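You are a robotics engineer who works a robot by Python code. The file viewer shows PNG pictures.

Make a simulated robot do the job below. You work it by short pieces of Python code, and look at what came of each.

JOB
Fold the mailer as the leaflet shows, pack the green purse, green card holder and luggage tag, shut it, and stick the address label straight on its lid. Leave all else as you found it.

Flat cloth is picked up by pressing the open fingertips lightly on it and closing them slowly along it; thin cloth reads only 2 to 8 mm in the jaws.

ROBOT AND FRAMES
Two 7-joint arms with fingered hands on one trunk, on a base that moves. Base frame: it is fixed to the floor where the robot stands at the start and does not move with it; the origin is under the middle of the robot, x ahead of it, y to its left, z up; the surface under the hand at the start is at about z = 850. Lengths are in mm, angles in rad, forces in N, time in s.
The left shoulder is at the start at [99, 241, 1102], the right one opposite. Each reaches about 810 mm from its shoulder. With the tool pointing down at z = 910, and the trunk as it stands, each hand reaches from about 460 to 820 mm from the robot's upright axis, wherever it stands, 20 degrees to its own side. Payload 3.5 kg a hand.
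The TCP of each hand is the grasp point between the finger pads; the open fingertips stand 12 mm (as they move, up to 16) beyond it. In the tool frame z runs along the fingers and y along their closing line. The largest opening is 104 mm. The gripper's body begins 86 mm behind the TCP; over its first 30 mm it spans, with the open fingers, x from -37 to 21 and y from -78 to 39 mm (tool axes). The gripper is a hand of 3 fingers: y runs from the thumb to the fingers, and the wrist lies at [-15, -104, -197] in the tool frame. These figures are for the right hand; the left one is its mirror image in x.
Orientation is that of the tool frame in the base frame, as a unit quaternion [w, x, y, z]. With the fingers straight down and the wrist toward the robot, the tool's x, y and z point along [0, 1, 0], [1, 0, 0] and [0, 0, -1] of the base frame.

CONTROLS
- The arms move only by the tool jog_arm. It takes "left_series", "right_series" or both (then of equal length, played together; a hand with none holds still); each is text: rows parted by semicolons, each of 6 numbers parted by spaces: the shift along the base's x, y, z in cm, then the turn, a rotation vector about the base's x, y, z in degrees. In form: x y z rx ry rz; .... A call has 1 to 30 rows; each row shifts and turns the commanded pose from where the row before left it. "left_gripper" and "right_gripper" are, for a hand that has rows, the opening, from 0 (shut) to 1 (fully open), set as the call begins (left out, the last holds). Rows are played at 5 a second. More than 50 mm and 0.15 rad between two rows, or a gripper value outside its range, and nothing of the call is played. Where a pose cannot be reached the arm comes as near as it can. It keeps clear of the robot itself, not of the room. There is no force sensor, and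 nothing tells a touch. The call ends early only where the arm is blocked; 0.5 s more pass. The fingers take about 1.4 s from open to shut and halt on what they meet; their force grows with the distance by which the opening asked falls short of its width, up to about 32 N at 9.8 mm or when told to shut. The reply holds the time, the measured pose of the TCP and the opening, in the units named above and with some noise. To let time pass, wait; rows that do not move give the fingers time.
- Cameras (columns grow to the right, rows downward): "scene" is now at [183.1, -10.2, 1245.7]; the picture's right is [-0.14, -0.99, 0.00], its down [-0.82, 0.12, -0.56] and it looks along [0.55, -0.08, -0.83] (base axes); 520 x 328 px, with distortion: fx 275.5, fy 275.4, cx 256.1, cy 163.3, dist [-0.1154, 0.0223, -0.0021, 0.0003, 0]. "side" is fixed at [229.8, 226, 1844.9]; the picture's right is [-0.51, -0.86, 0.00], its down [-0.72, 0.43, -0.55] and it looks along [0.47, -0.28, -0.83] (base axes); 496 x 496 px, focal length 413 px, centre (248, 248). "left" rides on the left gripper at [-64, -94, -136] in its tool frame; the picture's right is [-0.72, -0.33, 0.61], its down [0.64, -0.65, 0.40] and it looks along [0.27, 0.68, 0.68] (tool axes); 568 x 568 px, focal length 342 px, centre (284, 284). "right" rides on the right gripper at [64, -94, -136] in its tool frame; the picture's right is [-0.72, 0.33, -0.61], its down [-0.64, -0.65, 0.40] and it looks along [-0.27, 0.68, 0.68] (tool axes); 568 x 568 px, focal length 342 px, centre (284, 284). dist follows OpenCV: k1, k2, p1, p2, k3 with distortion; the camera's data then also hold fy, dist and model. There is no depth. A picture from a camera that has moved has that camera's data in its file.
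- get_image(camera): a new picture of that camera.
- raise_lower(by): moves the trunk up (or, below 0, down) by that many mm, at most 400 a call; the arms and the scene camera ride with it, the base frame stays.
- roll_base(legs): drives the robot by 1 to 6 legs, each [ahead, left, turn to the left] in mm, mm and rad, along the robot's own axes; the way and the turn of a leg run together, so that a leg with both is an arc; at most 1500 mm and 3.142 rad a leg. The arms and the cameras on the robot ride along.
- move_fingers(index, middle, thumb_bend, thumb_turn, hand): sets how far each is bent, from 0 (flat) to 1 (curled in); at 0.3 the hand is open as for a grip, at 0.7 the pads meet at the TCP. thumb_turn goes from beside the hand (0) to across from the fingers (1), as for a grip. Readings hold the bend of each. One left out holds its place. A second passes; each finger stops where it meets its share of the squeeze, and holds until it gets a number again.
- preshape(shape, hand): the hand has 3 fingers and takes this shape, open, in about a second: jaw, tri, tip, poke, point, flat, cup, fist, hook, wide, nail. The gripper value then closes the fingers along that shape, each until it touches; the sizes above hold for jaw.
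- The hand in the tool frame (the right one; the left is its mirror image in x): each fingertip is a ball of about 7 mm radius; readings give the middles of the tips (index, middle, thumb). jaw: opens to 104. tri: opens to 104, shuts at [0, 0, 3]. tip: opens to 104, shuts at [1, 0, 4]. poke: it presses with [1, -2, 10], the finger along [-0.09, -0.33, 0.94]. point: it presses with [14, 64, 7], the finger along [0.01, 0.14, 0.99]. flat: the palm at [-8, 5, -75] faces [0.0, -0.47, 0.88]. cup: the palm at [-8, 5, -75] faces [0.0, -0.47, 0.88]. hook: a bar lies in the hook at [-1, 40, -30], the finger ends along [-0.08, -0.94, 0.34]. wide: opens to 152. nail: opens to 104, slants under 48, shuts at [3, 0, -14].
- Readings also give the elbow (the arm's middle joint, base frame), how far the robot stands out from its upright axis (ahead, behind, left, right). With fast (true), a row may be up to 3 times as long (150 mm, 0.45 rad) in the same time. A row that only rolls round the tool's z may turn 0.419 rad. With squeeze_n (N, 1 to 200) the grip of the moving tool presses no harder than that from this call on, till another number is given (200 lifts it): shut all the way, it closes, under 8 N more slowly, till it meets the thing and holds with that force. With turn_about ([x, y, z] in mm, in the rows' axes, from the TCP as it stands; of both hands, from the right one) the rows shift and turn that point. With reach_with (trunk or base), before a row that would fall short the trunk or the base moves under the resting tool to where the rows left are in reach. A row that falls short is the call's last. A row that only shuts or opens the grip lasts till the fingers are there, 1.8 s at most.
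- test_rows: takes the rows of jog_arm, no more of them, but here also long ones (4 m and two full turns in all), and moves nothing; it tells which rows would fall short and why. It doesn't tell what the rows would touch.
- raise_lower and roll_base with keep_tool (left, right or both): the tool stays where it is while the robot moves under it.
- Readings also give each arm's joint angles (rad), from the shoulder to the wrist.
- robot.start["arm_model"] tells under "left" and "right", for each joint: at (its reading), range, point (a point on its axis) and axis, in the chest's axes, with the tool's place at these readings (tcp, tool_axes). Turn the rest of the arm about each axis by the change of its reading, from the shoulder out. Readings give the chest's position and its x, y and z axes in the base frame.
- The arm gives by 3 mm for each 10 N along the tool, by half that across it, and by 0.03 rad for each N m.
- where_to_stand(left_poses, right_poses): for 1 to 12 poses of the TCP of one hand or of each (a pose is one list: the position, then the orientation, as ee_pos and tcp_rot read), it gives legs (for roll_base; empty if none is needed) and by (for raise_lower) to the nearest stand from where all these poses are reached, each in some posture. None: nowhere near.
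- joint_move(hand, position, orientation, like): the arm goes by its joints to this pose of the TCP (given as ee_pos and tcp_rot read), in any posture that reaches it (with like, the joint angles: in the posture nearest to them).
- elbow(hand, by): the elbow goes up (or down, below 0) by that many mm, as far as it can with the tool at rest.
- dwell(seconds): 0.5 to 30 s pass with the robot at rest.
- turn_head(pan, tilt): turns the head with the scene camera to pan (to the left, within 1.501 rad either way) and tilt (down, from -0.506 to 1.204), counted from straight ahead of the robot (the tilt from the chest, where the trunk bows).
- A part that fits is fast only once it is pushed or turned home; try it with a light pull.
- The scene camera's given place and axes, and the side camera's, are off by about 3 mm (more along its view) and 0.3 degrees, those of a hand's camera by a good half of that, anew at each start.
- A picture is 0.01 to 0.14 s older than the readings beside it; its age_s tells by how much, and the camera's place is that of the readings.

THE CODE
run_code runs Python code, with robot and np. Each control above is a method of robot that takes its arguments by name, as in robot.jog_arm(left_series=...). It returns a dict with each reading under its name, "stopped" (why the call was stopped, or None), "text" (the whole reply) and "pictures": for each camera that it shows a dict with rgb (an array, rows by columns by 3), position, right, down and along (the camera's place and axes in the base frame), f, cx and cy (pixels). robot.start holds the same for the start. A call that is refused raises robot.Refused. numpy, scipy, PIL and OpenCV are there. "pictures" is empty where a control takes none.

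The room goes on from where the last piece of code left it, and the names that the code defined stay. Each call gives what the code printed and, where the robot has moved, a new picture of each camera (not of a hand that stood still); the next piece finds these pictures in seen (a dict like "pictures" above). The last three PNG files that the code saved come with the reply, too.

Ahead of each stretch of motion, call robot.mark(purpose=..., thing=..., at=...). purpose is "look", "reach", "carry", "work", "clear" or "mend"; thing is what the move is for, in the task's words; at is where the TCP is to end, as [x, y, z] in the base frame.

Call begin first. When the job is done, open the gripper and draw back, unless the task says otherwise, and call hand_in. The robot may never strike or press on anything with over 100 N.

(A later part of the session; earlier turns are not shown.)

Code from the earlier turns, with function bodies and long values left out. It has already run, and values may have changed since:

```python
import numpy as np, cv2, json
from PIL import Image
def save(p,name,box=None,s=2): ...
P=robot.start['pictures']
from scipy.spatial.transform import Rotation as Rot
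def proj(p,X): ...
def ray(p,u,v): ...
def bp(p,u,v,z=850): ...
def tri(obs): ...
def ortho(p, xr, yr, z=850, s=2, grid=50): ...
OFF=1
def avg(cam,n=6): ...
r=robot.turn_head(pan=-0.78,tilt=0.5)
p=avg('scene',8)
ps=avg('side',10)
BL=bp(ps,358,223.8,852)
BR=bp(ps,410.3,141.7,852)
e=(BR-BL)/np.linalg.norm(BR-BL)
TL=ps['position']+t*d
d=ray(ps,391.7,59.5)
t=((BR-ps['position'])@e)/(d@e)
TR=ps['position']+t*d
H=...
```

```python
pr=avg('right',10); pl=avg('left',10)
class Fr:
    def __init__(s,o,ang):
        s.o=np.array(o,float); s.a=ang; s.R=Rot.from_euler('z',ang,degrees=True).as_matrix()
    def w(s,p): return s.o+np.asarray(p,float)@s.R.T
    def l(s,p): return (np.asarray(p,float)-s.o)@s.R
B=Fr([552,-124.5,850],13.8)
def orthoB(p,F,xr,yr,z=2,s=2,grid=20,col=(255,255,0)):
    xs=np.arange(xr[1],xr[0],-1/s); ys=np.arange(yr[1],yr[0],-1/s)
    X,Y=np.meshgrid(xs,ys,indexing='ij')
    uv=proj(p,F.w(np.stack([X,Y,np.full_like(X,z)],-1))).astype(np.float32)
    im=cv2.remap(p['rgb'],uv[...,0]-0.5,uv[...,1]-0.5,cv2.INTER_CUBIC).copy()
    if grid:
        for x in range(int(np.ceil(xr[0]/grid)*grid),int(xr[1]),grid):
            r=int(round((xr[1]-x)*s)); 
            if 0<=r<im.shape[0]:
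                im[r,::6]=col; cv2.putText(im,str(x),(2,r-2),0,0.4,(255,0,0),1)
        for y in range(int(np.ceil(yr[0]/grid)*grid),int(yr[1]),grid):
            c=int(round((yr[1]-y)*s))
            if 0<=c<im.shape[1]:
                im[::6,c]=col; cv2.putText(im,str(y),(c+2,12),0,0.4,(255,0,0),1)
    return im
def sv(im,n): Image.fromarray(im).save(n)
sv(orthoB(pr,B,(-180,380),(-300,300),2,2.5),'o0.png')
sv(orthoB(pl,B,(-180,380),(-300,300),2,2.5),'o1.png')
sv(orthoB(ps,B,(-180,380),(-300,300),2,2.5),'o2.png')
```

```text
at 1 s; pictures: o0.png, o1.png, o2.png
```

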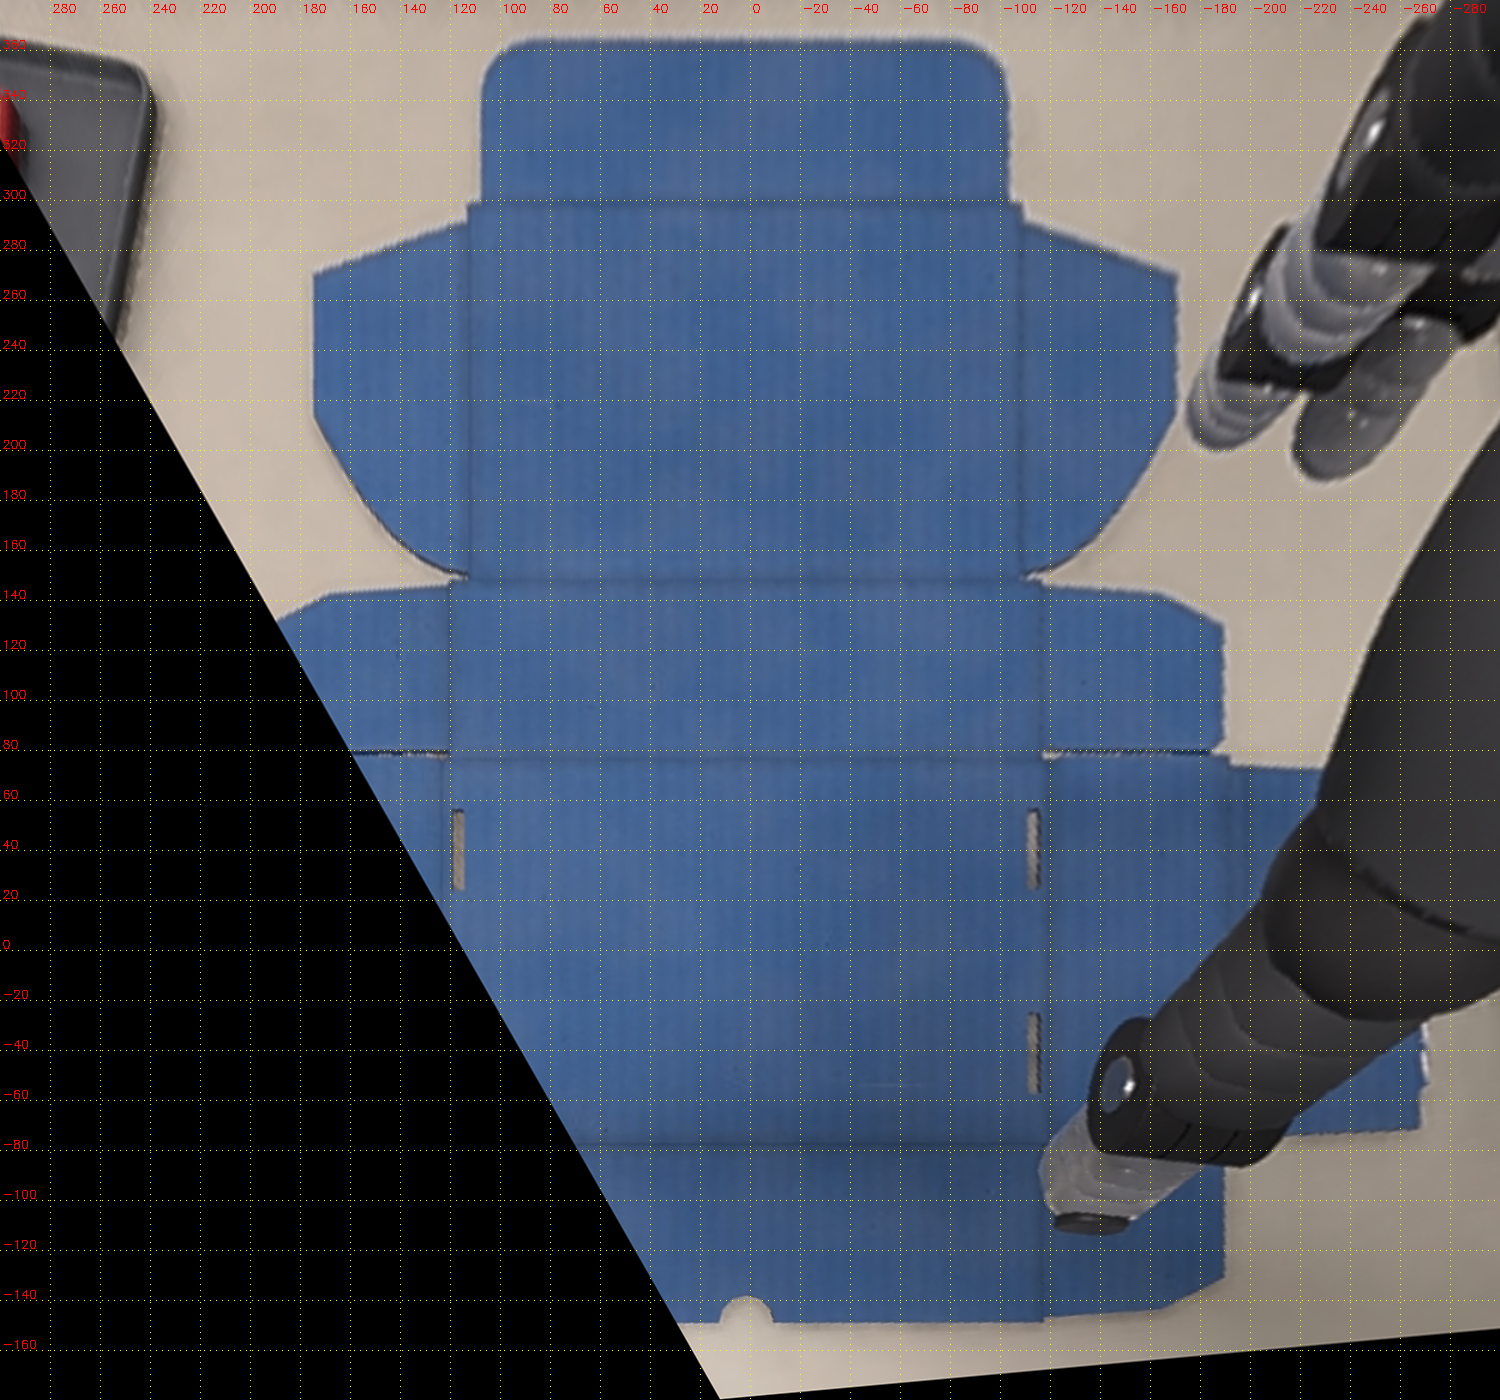

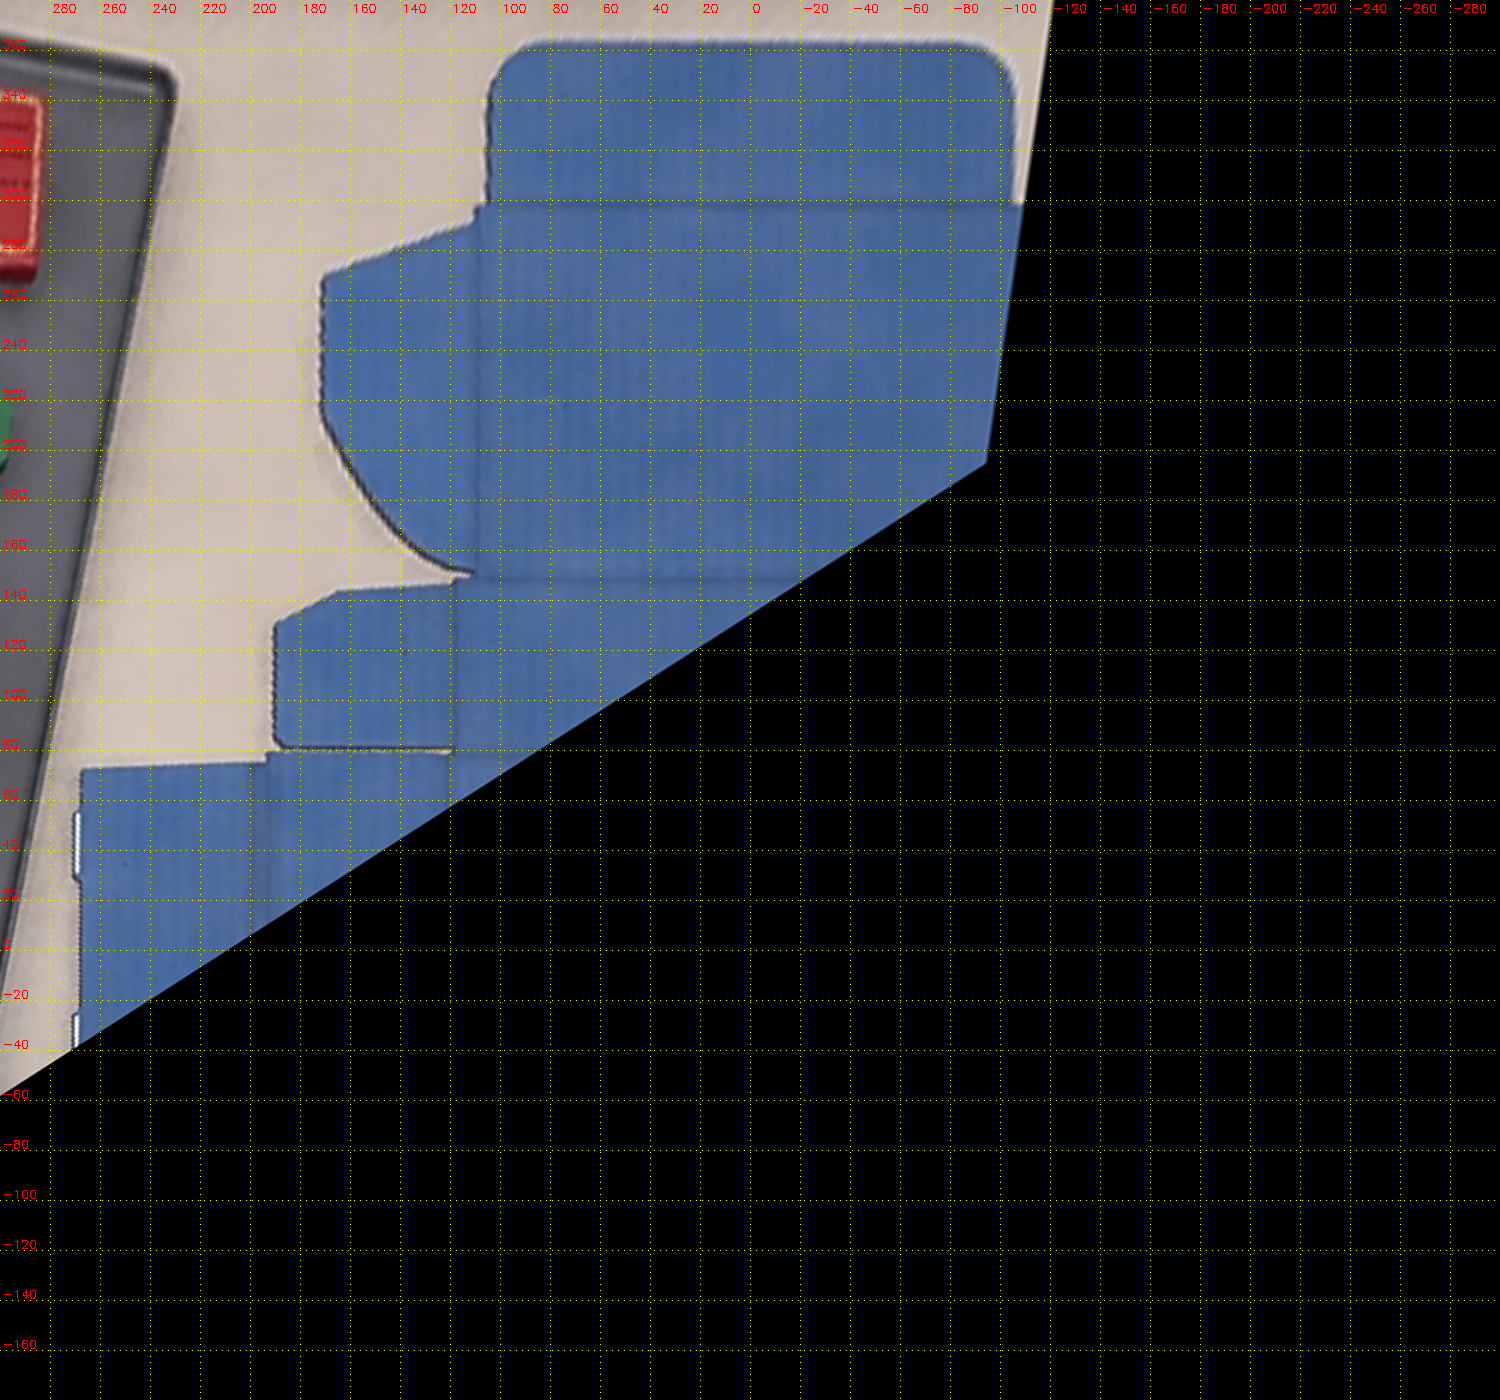

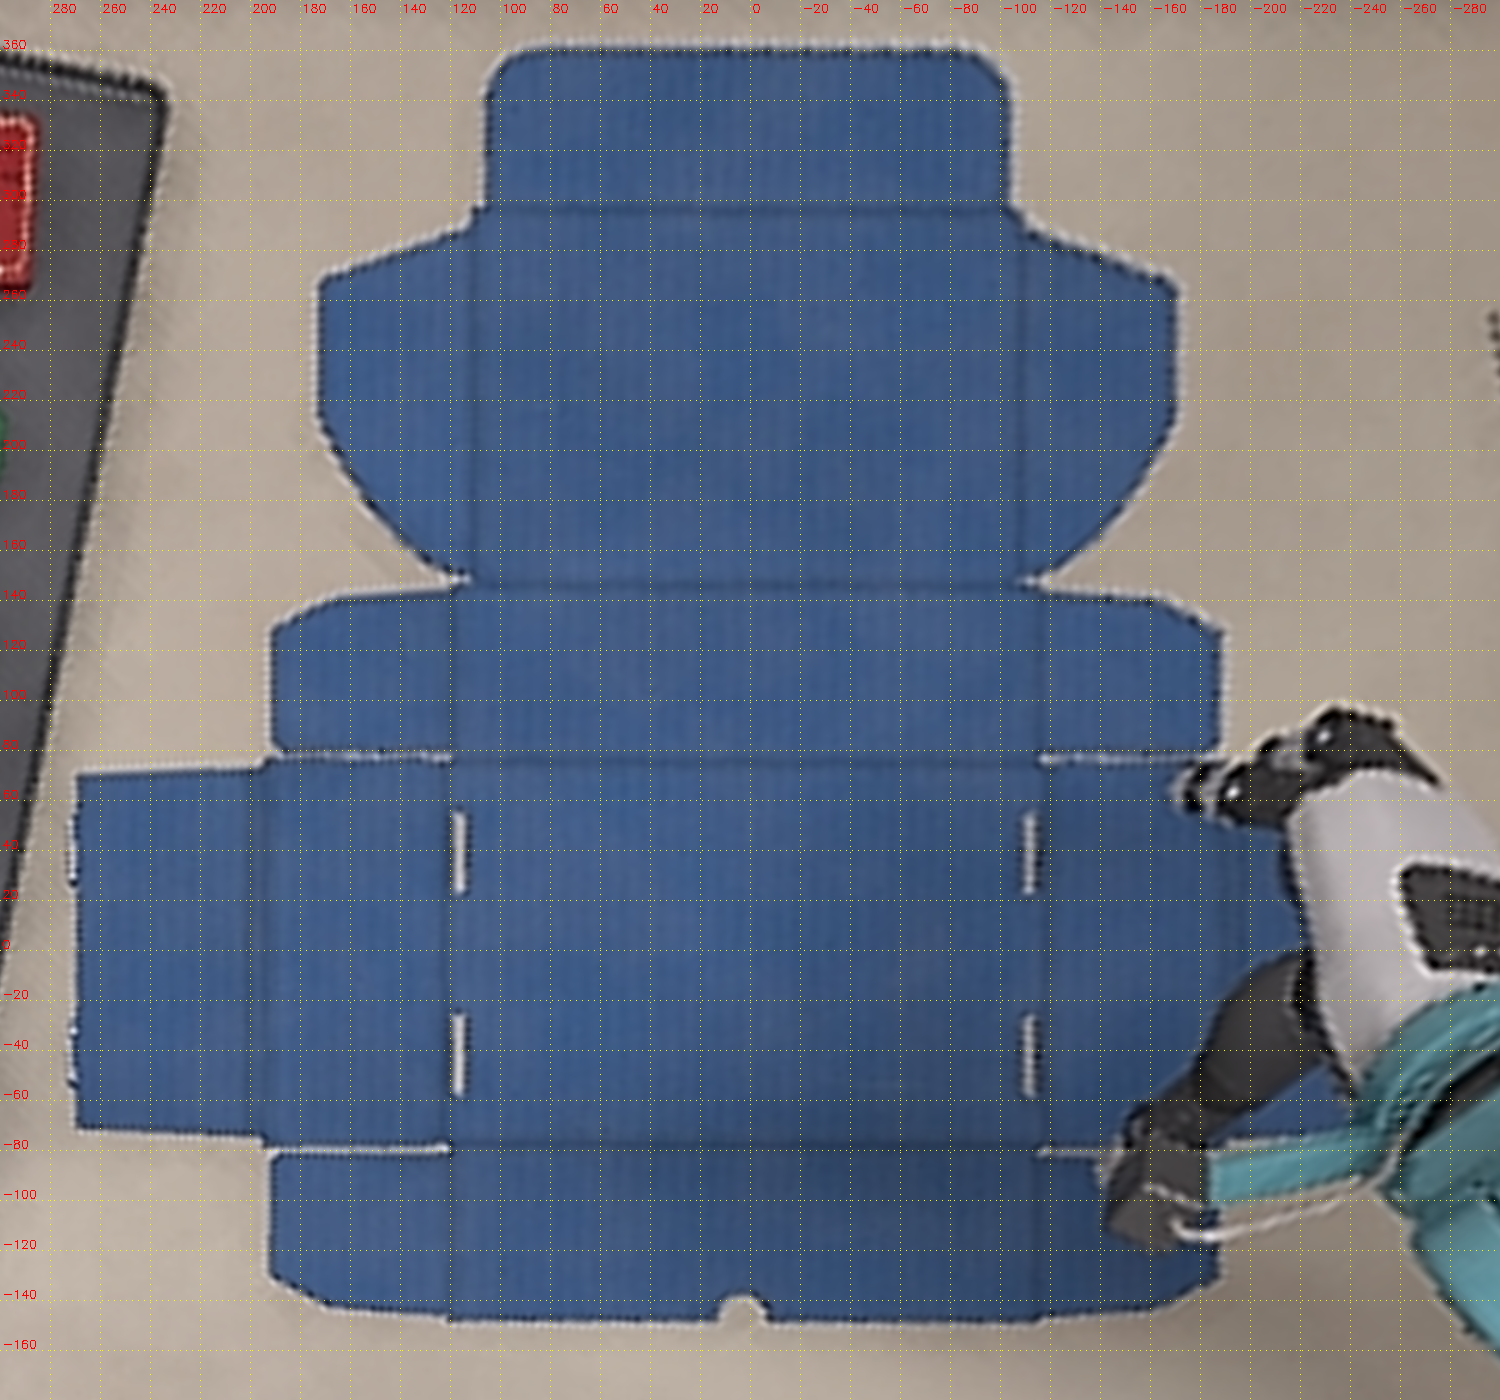

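```python
a=cv2.resize(pr['rgb'][400:530,160:290],None,fx=5,fy=5,interpolation=cv2.INTER_CUBIC)
b=cv2.resize(pr['rgb'][200:330,265:395],None,fx=5,fy=5,interpolation=cv2.INTER_CUBIC)
c=cv2.resize(p['rgb'][110:240,80:210],None,fx=5,fy=5,interpolation=cv2.INTER_CUBIC)
d=cv2.resize(pl['rgb'][390:520,280:410],None,fx=5,fy=5,interpolation=cv2.INTER_CUBIC)
sv(np.vstack([np.hstack([a,b]),np.hstack([c,d])]),'a.png')
AM=robot.start['arm_model']
def fk_chest(side,q,links=False):
    m=AM[side]; R=np.eye(3); t=np.zeros(3); pts=[];axs=[]
    for i in range(7):
        pt=np.array(m['point'][i]); ax=np.array(m['axis'][i]); ax=ax/np.linalg.norm(ax)
        pts.append(R@pt+t); axs.append(R@ax)
        Ri=Rot.from_rotvec(ax*(q[i]-m['at'][i])).as_matrix()
        t=t+R@(pt-Ri@pt); R=R@Ri
    T=R@np.array(m['tcp'])+t; RT=R@np.array(m['tool_axes']).T
    return (T,RT,np.array(pts),np.array(axs)) if links else (T,RT)
def fk(side,q,ch):
    T,R,pts,axs=fk_chest(side,q,True); C=np.array(ch[1]).T
    return ch[0]+C@T, C@R, ch[0]+pts@C.T, axs@C.T
S=robot.start
def chest(r): return (np.array(r['chest position']),np.array(r['chest axes']))
def q2R(q): return Rot.from_quat([q[1],q[2],q[3],q[0]]).as_matrix()
def R2q(R): q=Rot.from_matrix(R).as_quat(); return [q[3],q[0],q[1],q[2]]
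for s in('left','right'):
    T,R,pts,axs=fk(s,S[s+'_joint angles'],chest(S)); print(T.round(1),R.round(3),pts.round(0),sep='\n')
    print('in tool',((pts-T)@R).round(0),(axs@R).round(3))
```

```text
[ 423.8  286.3 1103.2]
[[-0.     1.    -0.003]
 [ 1.     0.     0.   ]
 [ 0.    -0.003 -1.   ]]
[[  99.  174. 1102.]
 [  99.  241. 1102.]
 [ 142.  321. 1098.]
 [ 260.  498. 1110.]
 [ 293.  445. 1180.]
 [ 320.  301. 1301.]
 [ 353.  301. 1257.]]
in tool [[-112. -325.    2.]
 [ -45. -325.    2.]
 [  34. -282.    6.]
 [ 211. -164.   -7.]
 [ 159. -131.  -76.]
 [  15. -104. -197.]
 [  15.  -71. -153.]] [[-1.    -0.    -0.   ]
 [ 0.     0.091 -0.996]
 [-0.875 -0.482 -0.044]
 [-0.401  0.672  0.623]
 [ 0.758 -0.138  0.638]
 [-0.546 -0.669  0.504]
 [-0.    -0.602 -0.799]]
[ 498.  -169.4 1088. ]
[[-0.001  1.     0.001]
 [ 1.     0.001 -0.002]
 [-0.002  0.001 -1.   ]]
[[  99. -173. 1102.]
 [  99. -240. 1102.]
 [ 171. -294. 1101.]
 [ 352. -405. 1118.]
 [ 383. -339. 1177.]
 [ 393. -184. 1285.]
 [ 426. -184. 1241.]]
in tool [[  -3. -399.  -14.]
 [ -70. -400.  -14.]
 [-125. -327.  -13.]
 [-235. -146.  -29.]
 [-170. -115.  -89.]
 [ -15. -104. -197.]
 [ -15.  -71. -153.]] [[-1.    -0.001  0.002]
 [ 0.002 -0.011  1.   ]
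 [-0.605  0.796  0.01 ]
 [-0.515 -0.381 -0.768]
 [ 0.817  0.054 -0.574]
 [-0.429  0.721 -0.544]
 [ 0.     0.602  0.799]]
at 1 s; pictures: a.png
```

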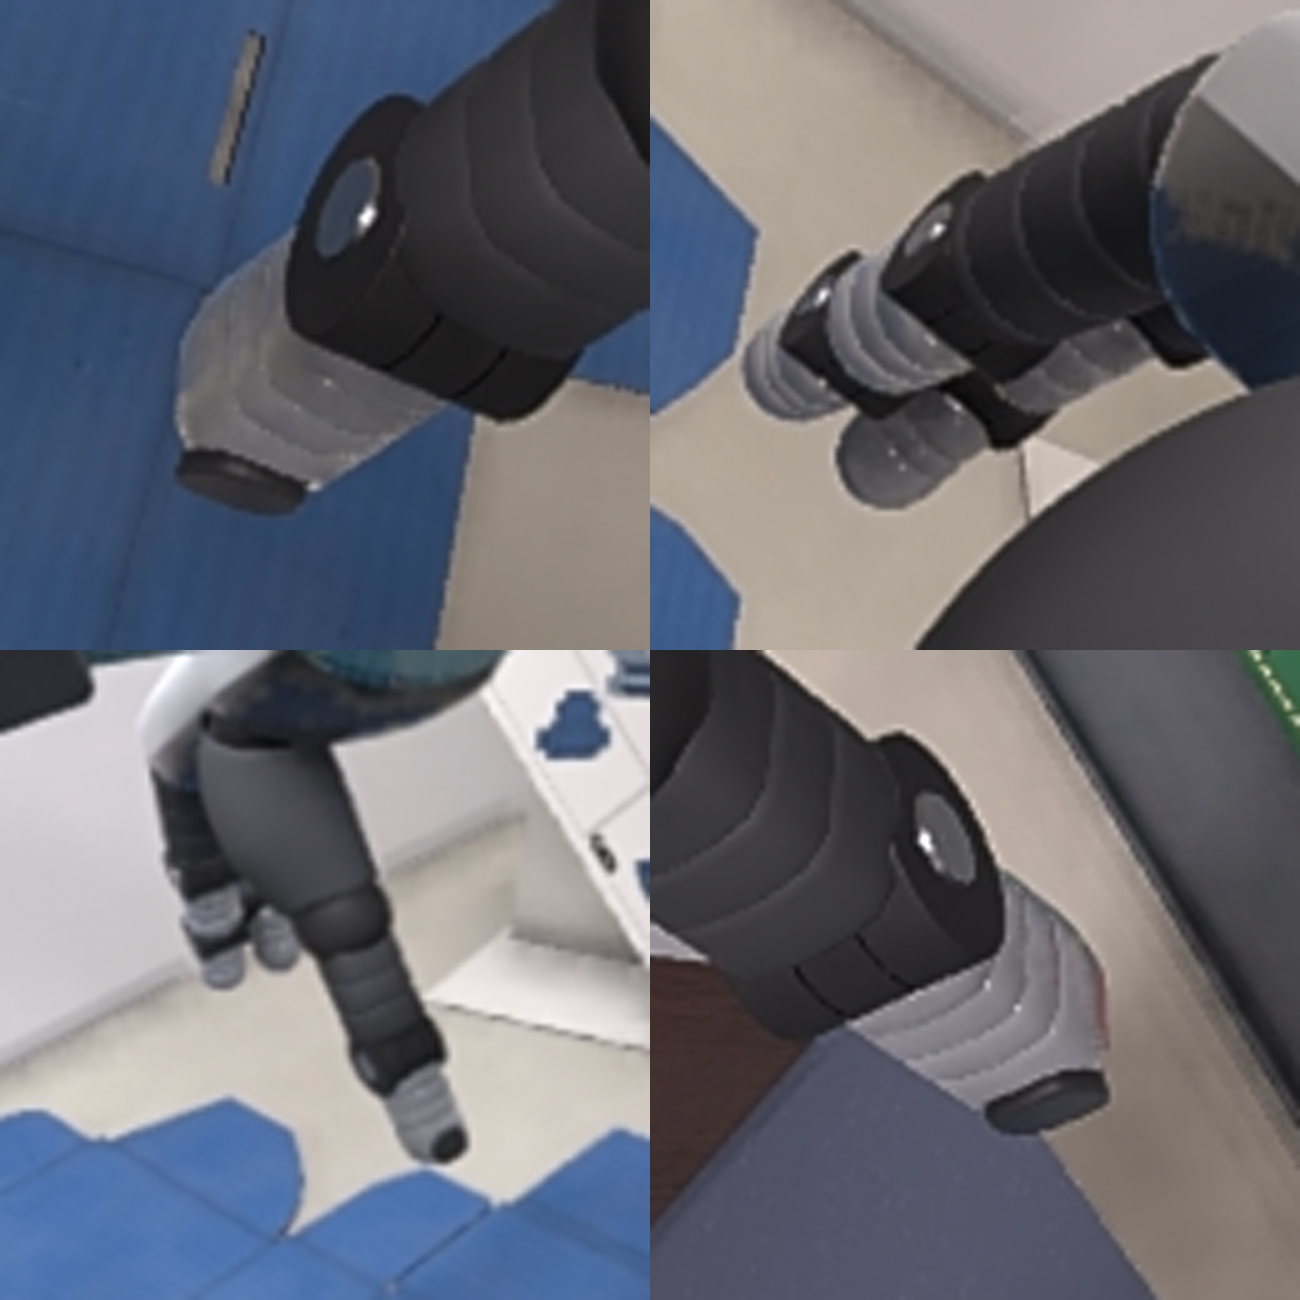

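```python
np.set_printoptions(suppress=True,precision=1,linewidth=160)
s0=P['scene']
for n,(u,v,z) in dict(wheel1=(507,263,30),wheel2=(485,305,30),grey1=(478,307,300),grey2=(400,327,300),leg=(408,232,0),e1=(20,327,850),e2=(519,134,850),shelf=(415,208,200)).items():
    X=bp(s0,u,v,z); print(n,X,B.l(X))
print('chair in head pic', bp(p,399,293,30), B.l(bp(p,399,293,30)), 'leg',bp(p,313,321,0),B.l(bp(p,313,321,0)))
# dispenser
for n,(u,v) in dict(a=(1215/3,236/3),b=(1328/3,318/3)).items():
    X=bp(s0,u,v,850); print(n,X,B.l(X))
for n,(u,v) in dict(a=(342,511),b=(391,514)).items():
    X=bp(pr,u,v,850); print(n,X,B.l(X))
sv(orthoB(ps,B,(-400,450),(-700,550),0,1.2,50),'a.png')
save(ps,'b.png',(248,300,496,496),5)
```

```text
wheel1 [  267.6 -1208.2    30. ] [-534.7 -984.6 -820. ]
wheel2 [ 126.  -994.2   30. ] [-621.1 -743.  -820. ]
grey1 [ 138.6 -747.2  300. ] [-550.1 -506.1 -550. ]
grey2 [ 140.  -457.5  300. ] [-479.6 -225.1 -550. ]
leg [ 512.4 -801.9    0. ] [-200.1 -648.4 -850. ]
e1 [227.9 306.2 850. ] [-212.   495.6    0. ]
e2 [ 441.  -603.6  850. ] [-222.1 -438.8    0. ]
shelf [ 555.4 -752.8  200. ] [-146.5 -610.9 -650. ]
chair in head pic [  265.7 -1209.5    30. ] [-536.9 -985.4 -820. ] leg [ 517.3 -789.2    0. ] [-192.3 -637.2 -850. ]
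a [ 632.1 -423.2  850. ] [   6.6 -309.2    0. ]
b [ 537.4 -468.3  850. ] [ -96.2 -330.4    0. ]
a [ 542.4 -467.5  850. ] [ -91.1 -330.8    0. ]
b [ 577.8 -561.2  850. ] [ -79.1 -430.2    0. ]
at 1 s; pictures: a.png, b.png
```

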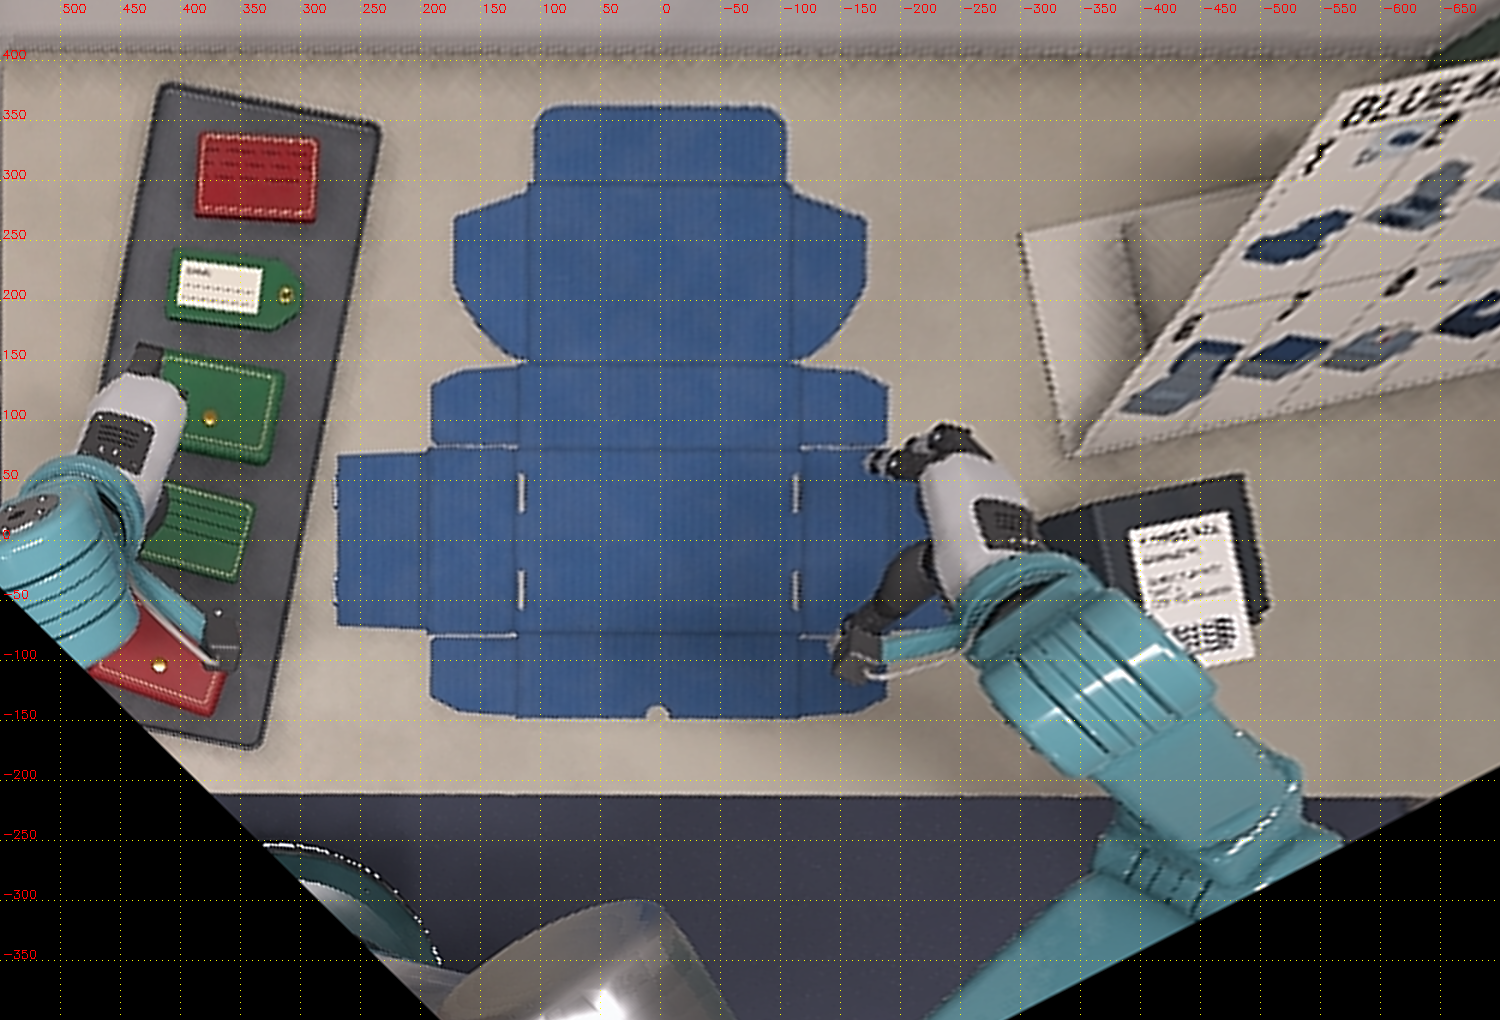

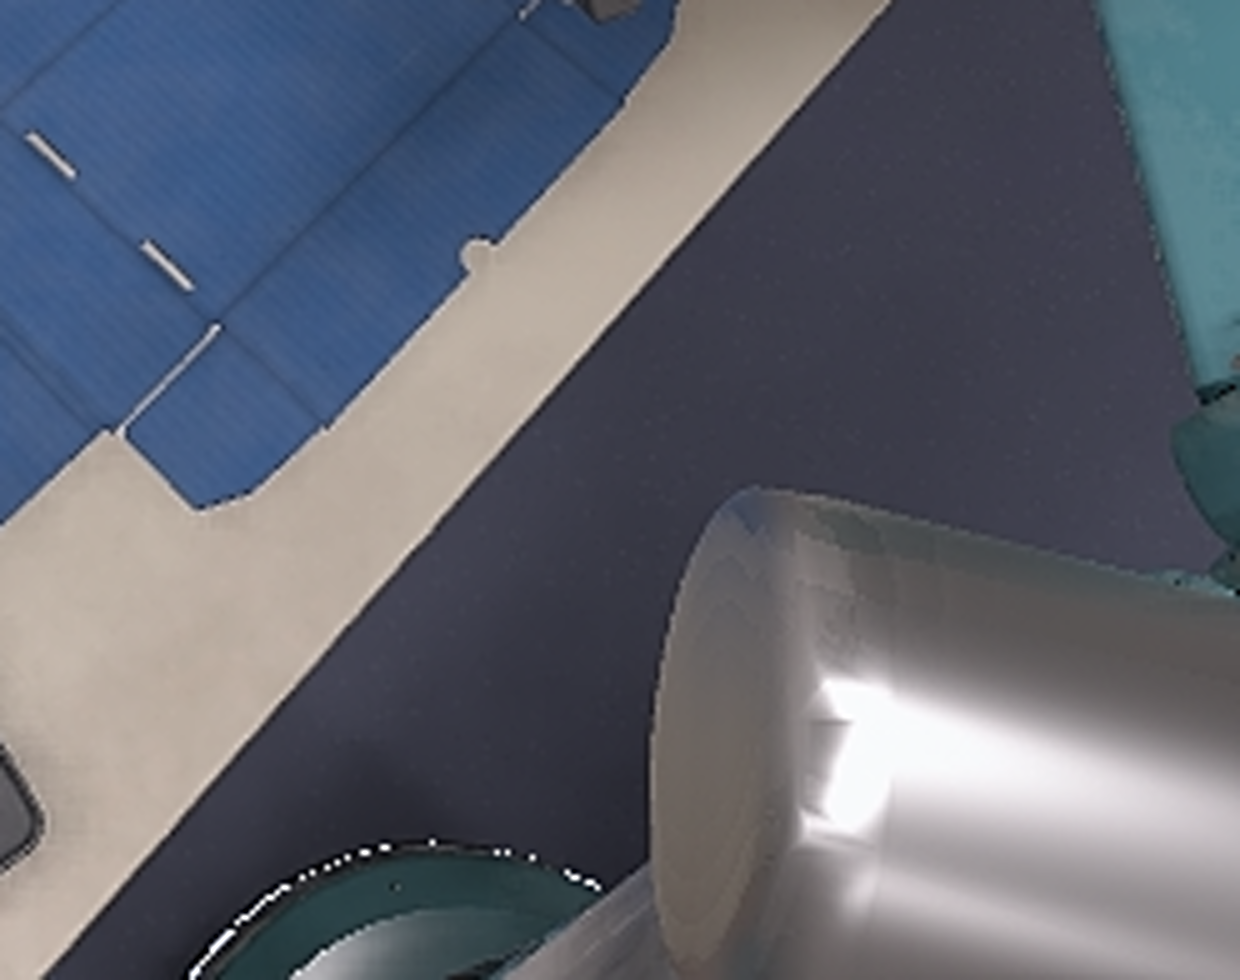

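```python
robot.mark(purpose="look",thing="floor beside the mailer's table",at=[499,-170,1087])
r=robot.turn_head(pan=-0.6,tilt=1.2)
p2=avg('scene',4); save(p2,'a.png',None,2)
print(p2['position'])
for X in ([60,-245,0],[60,-500,0],[60,-500,300],[300,-245,0]): print(X,proj(p2,X))
```

```text
[ 158.9  -31.7 1231.5]
[60, -245, 0] [310.  258.9]
[60, -500, 0] [354.4 224.8]
[60, -500, 300] [382.8 211.4]
[300, -245, 0] [277.5 213.8]
at 3 s; pictures: scene, side, a.png
```

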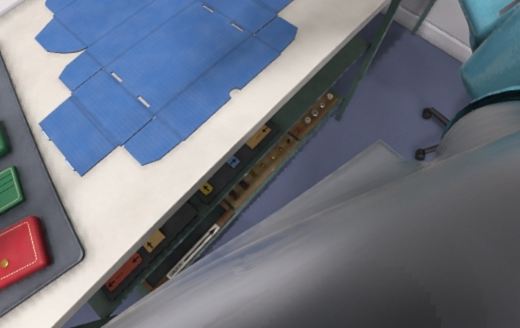

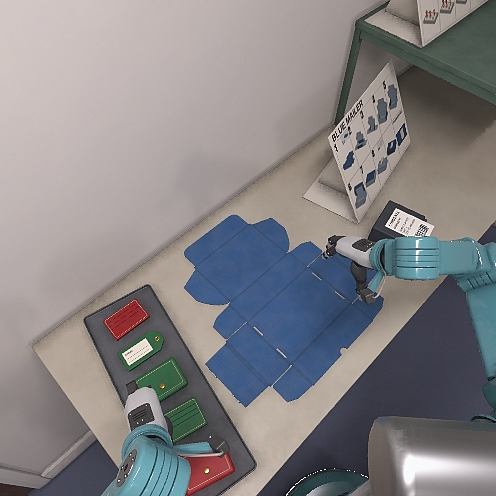

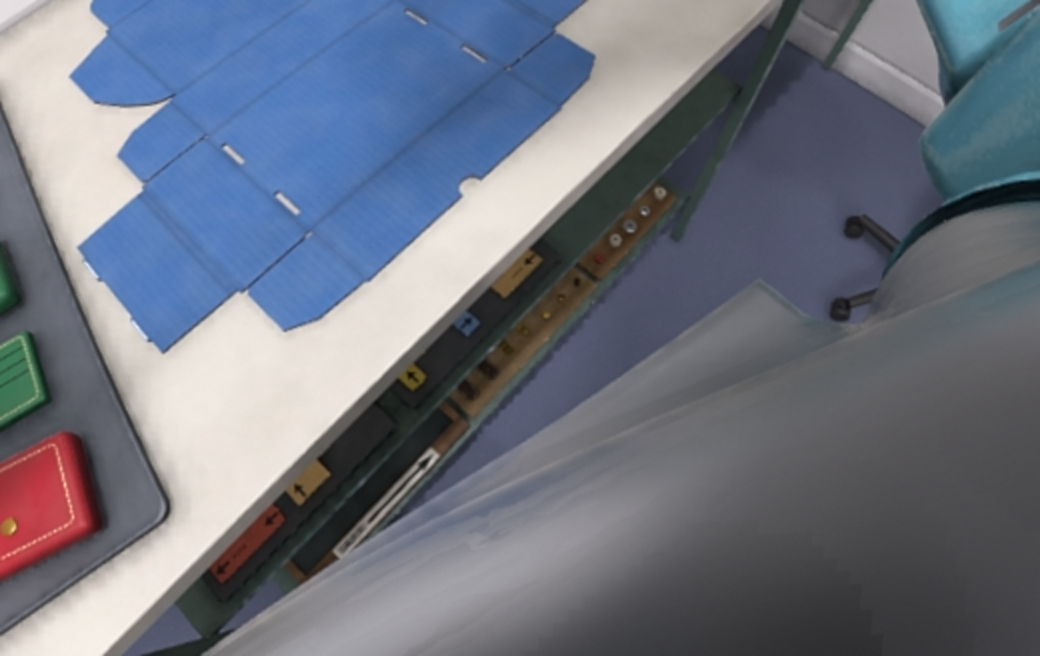

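```python
B=Fr([551.7,-123.0,850],13.8)
tgt=B.w([-535,0,0])[:2]-np.array([-1.9,-2.1]); th=np.radians(13.8)-0.004
R2=Rot.from_euler('z',-(th/2+0.004)).as_matrix()[:2,:2]; al=R2@tgt/(np.sin(th/2)/(th/2))
print(al,th)
robot.mark(purpose="reach",thing="mailer",at=B.w([-36,-170,237]).round().tolist())
r=robot.roll_base(legs=[[float(al[0]),float(al[1]),float(th)]])
print(r['stopped'])
r=robot.turn_head(pan=0,tilt=0.82)
print(r['text'])
```

```text
[   3.4 -251.4] 0.23685543677521748
None
clock: 6.4
left_ee_pos: [377.9, 131.1, 1104.5]
left_tcp_rot: [0.0, 0.617, 0.787, 0.001]
left_finger_gap: 103.4
left_shape: jaw
left_bend: [0.3, 0.3, 0.3, 0.97]
left_fingertips: [[-6.1, 57.3, 2.9], [10.9, 58.3, 4.4], [-0.2, -59.4, 2.0]]
left_joint angles: [1.7, 1.066, -0.593, 2.246, 1.487, -2.011, 0.993]
left_elbow: [169.7, 297.8, 1112.1]
right_ee_pos: [557.9, -293.5, 1087.6]
right_tcp_rot: [0.0, 0.616, 0.788, 0.0]
right_finger_gap: 103.6
right_shape: jaw
right_bend: [0.3, 0.3, 0.3, 0.97]
right_fingertips: [[5.9, 56.9, 3.3], [-11.2, 59.4, 3.6], [0.0, -59.2, 1.7]]
right_joint angles: [1.784, 0.649, -0.871, 2.046, 1.199, -2.011, 1.127]
right_elbow: [475.1, -557.0, 1116.4]
trunk travel left (down, up): [-200.0, 554.0]
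robot x, y, heading: [34.0, -252.8, 0.237]
stands out: [575.0, 240.0, 573.0, 479.0]
chest position: [110.2, -227.7, 1105.8]
chest axes: [[0.9469, 0.2332, -0.2213], [-0.2392, 0.971, 0.0], [0.2149, 0.0529, 0.9752]]
head pan, tilt: [0.0, 0.822]
at 6 s; pictures: scene, right, left, side
```

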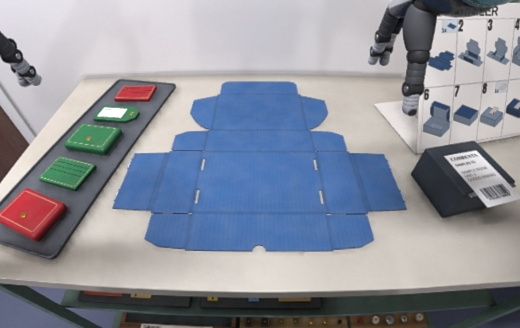

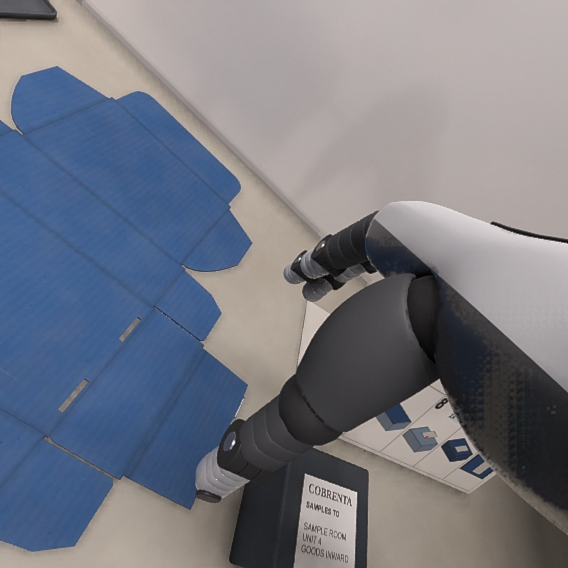

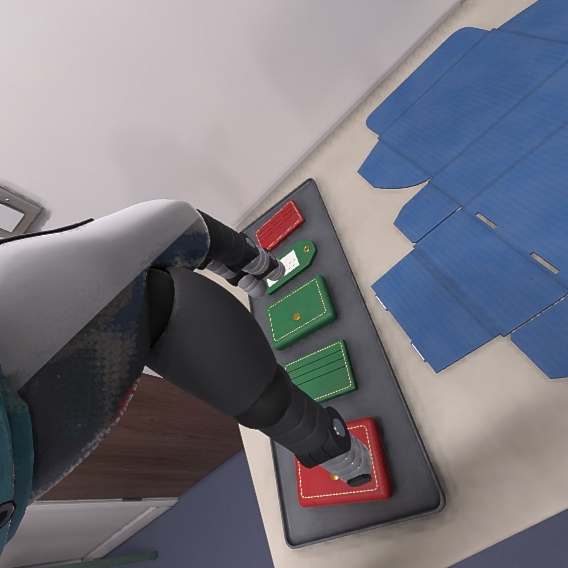

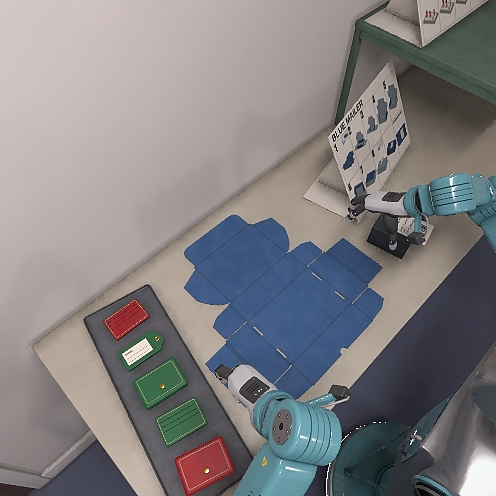

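```python
RD=r
sc2=avg('scene',10); pr2=avg('right',8); pl2=avg('left',8); ps2=avg('side',10)
save(sc2,'a.png',(400,0,520,160),8)
save(pr2,'b.png',(340,370,520,568),6)
def outline(P_):
    L,Ls,Wd,Hf,Hb,E,S1,S2,Lid,Ll,Fl,Tk,Lt=[P_[k] for k in 'L Ls W Hf Hb E S1 S2 Lid Ll Fl Tk Lt'.split()]
    segs=[]
    segs+=[((-Wd-Hf,20),(-Wd-Hf,L-6))]  # front edge
    segs+=[((-Wd-8,E),(-Wd-48,E))] # front ear end
    segs+=[((-20,S2),(20,S2)),((60,S2),(68,S2)),((-60,S2),(-68,S2))]
    segs+=[((Wd+10,E),(Wd+48,E))]
    x0=Wd+Hb+Lid
    segs+=[((222,Fl),(264,Fl))]
    segs+=[((x0+6,Lt),(x0+40,Lt))]
    segs+=[((x0+Tk,0),(x0+Tk,78))]
    segs+=[((P_['ia'],208),(P_['ib'],262)),((-P_['ia'],208),(-P_['ib'],262))]
    segs+=[((P_['fa'],118),(P_['fb'],165))]
    out=[]
    for a,b in segs:
        out.append((a,b)); out.append(((a[0],-a[1]),(b[0],-b[1])))
    return out
P0=dict(L=118.5,Ls=121,W=77.3,Hf=71,Hb=71,E=190.5,S1=193,S2=268,Lid=150,Ll=109.5,Fl=171.5,Tk=65.5,Lt=104.5,ia=74.5,ib=72,fa=288.5,fb=272)
views=[('scene',P['scene']),('scene',p),('scene',p2),('scene',sc2),('right',pr),('right',pr2),('left',pl),('left',pl2),('side',ps2)]
def draw(p,segs,F=None,z=2,s=3,col=(255,0,0)):
    F=F or B
    im=cv2.resize(p['rgb'],None,fx=s,fy=s,interpolation=cv2.INTER_CUBIC)
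    for a,b in segs:
        a=list(a)+[z] if len(a)==2 else a; b=list(b)+[z] if len(b)==2 else b
        X=F.w(np.linspace(a,b,8)); 
        if (((X-p['position'])@p['along'])<20).any(): continue
        uv=proj(p,X)*s-0.5
        cv2.polylines(im,[np.int32(uv*16)],False,col,1,cv2.LINE_AA,4)
    return im
sv(draw(sc2,outline(P0)),'c.png')
```

```text
at 6 s; pictures: a.png, b.png, c.png
```

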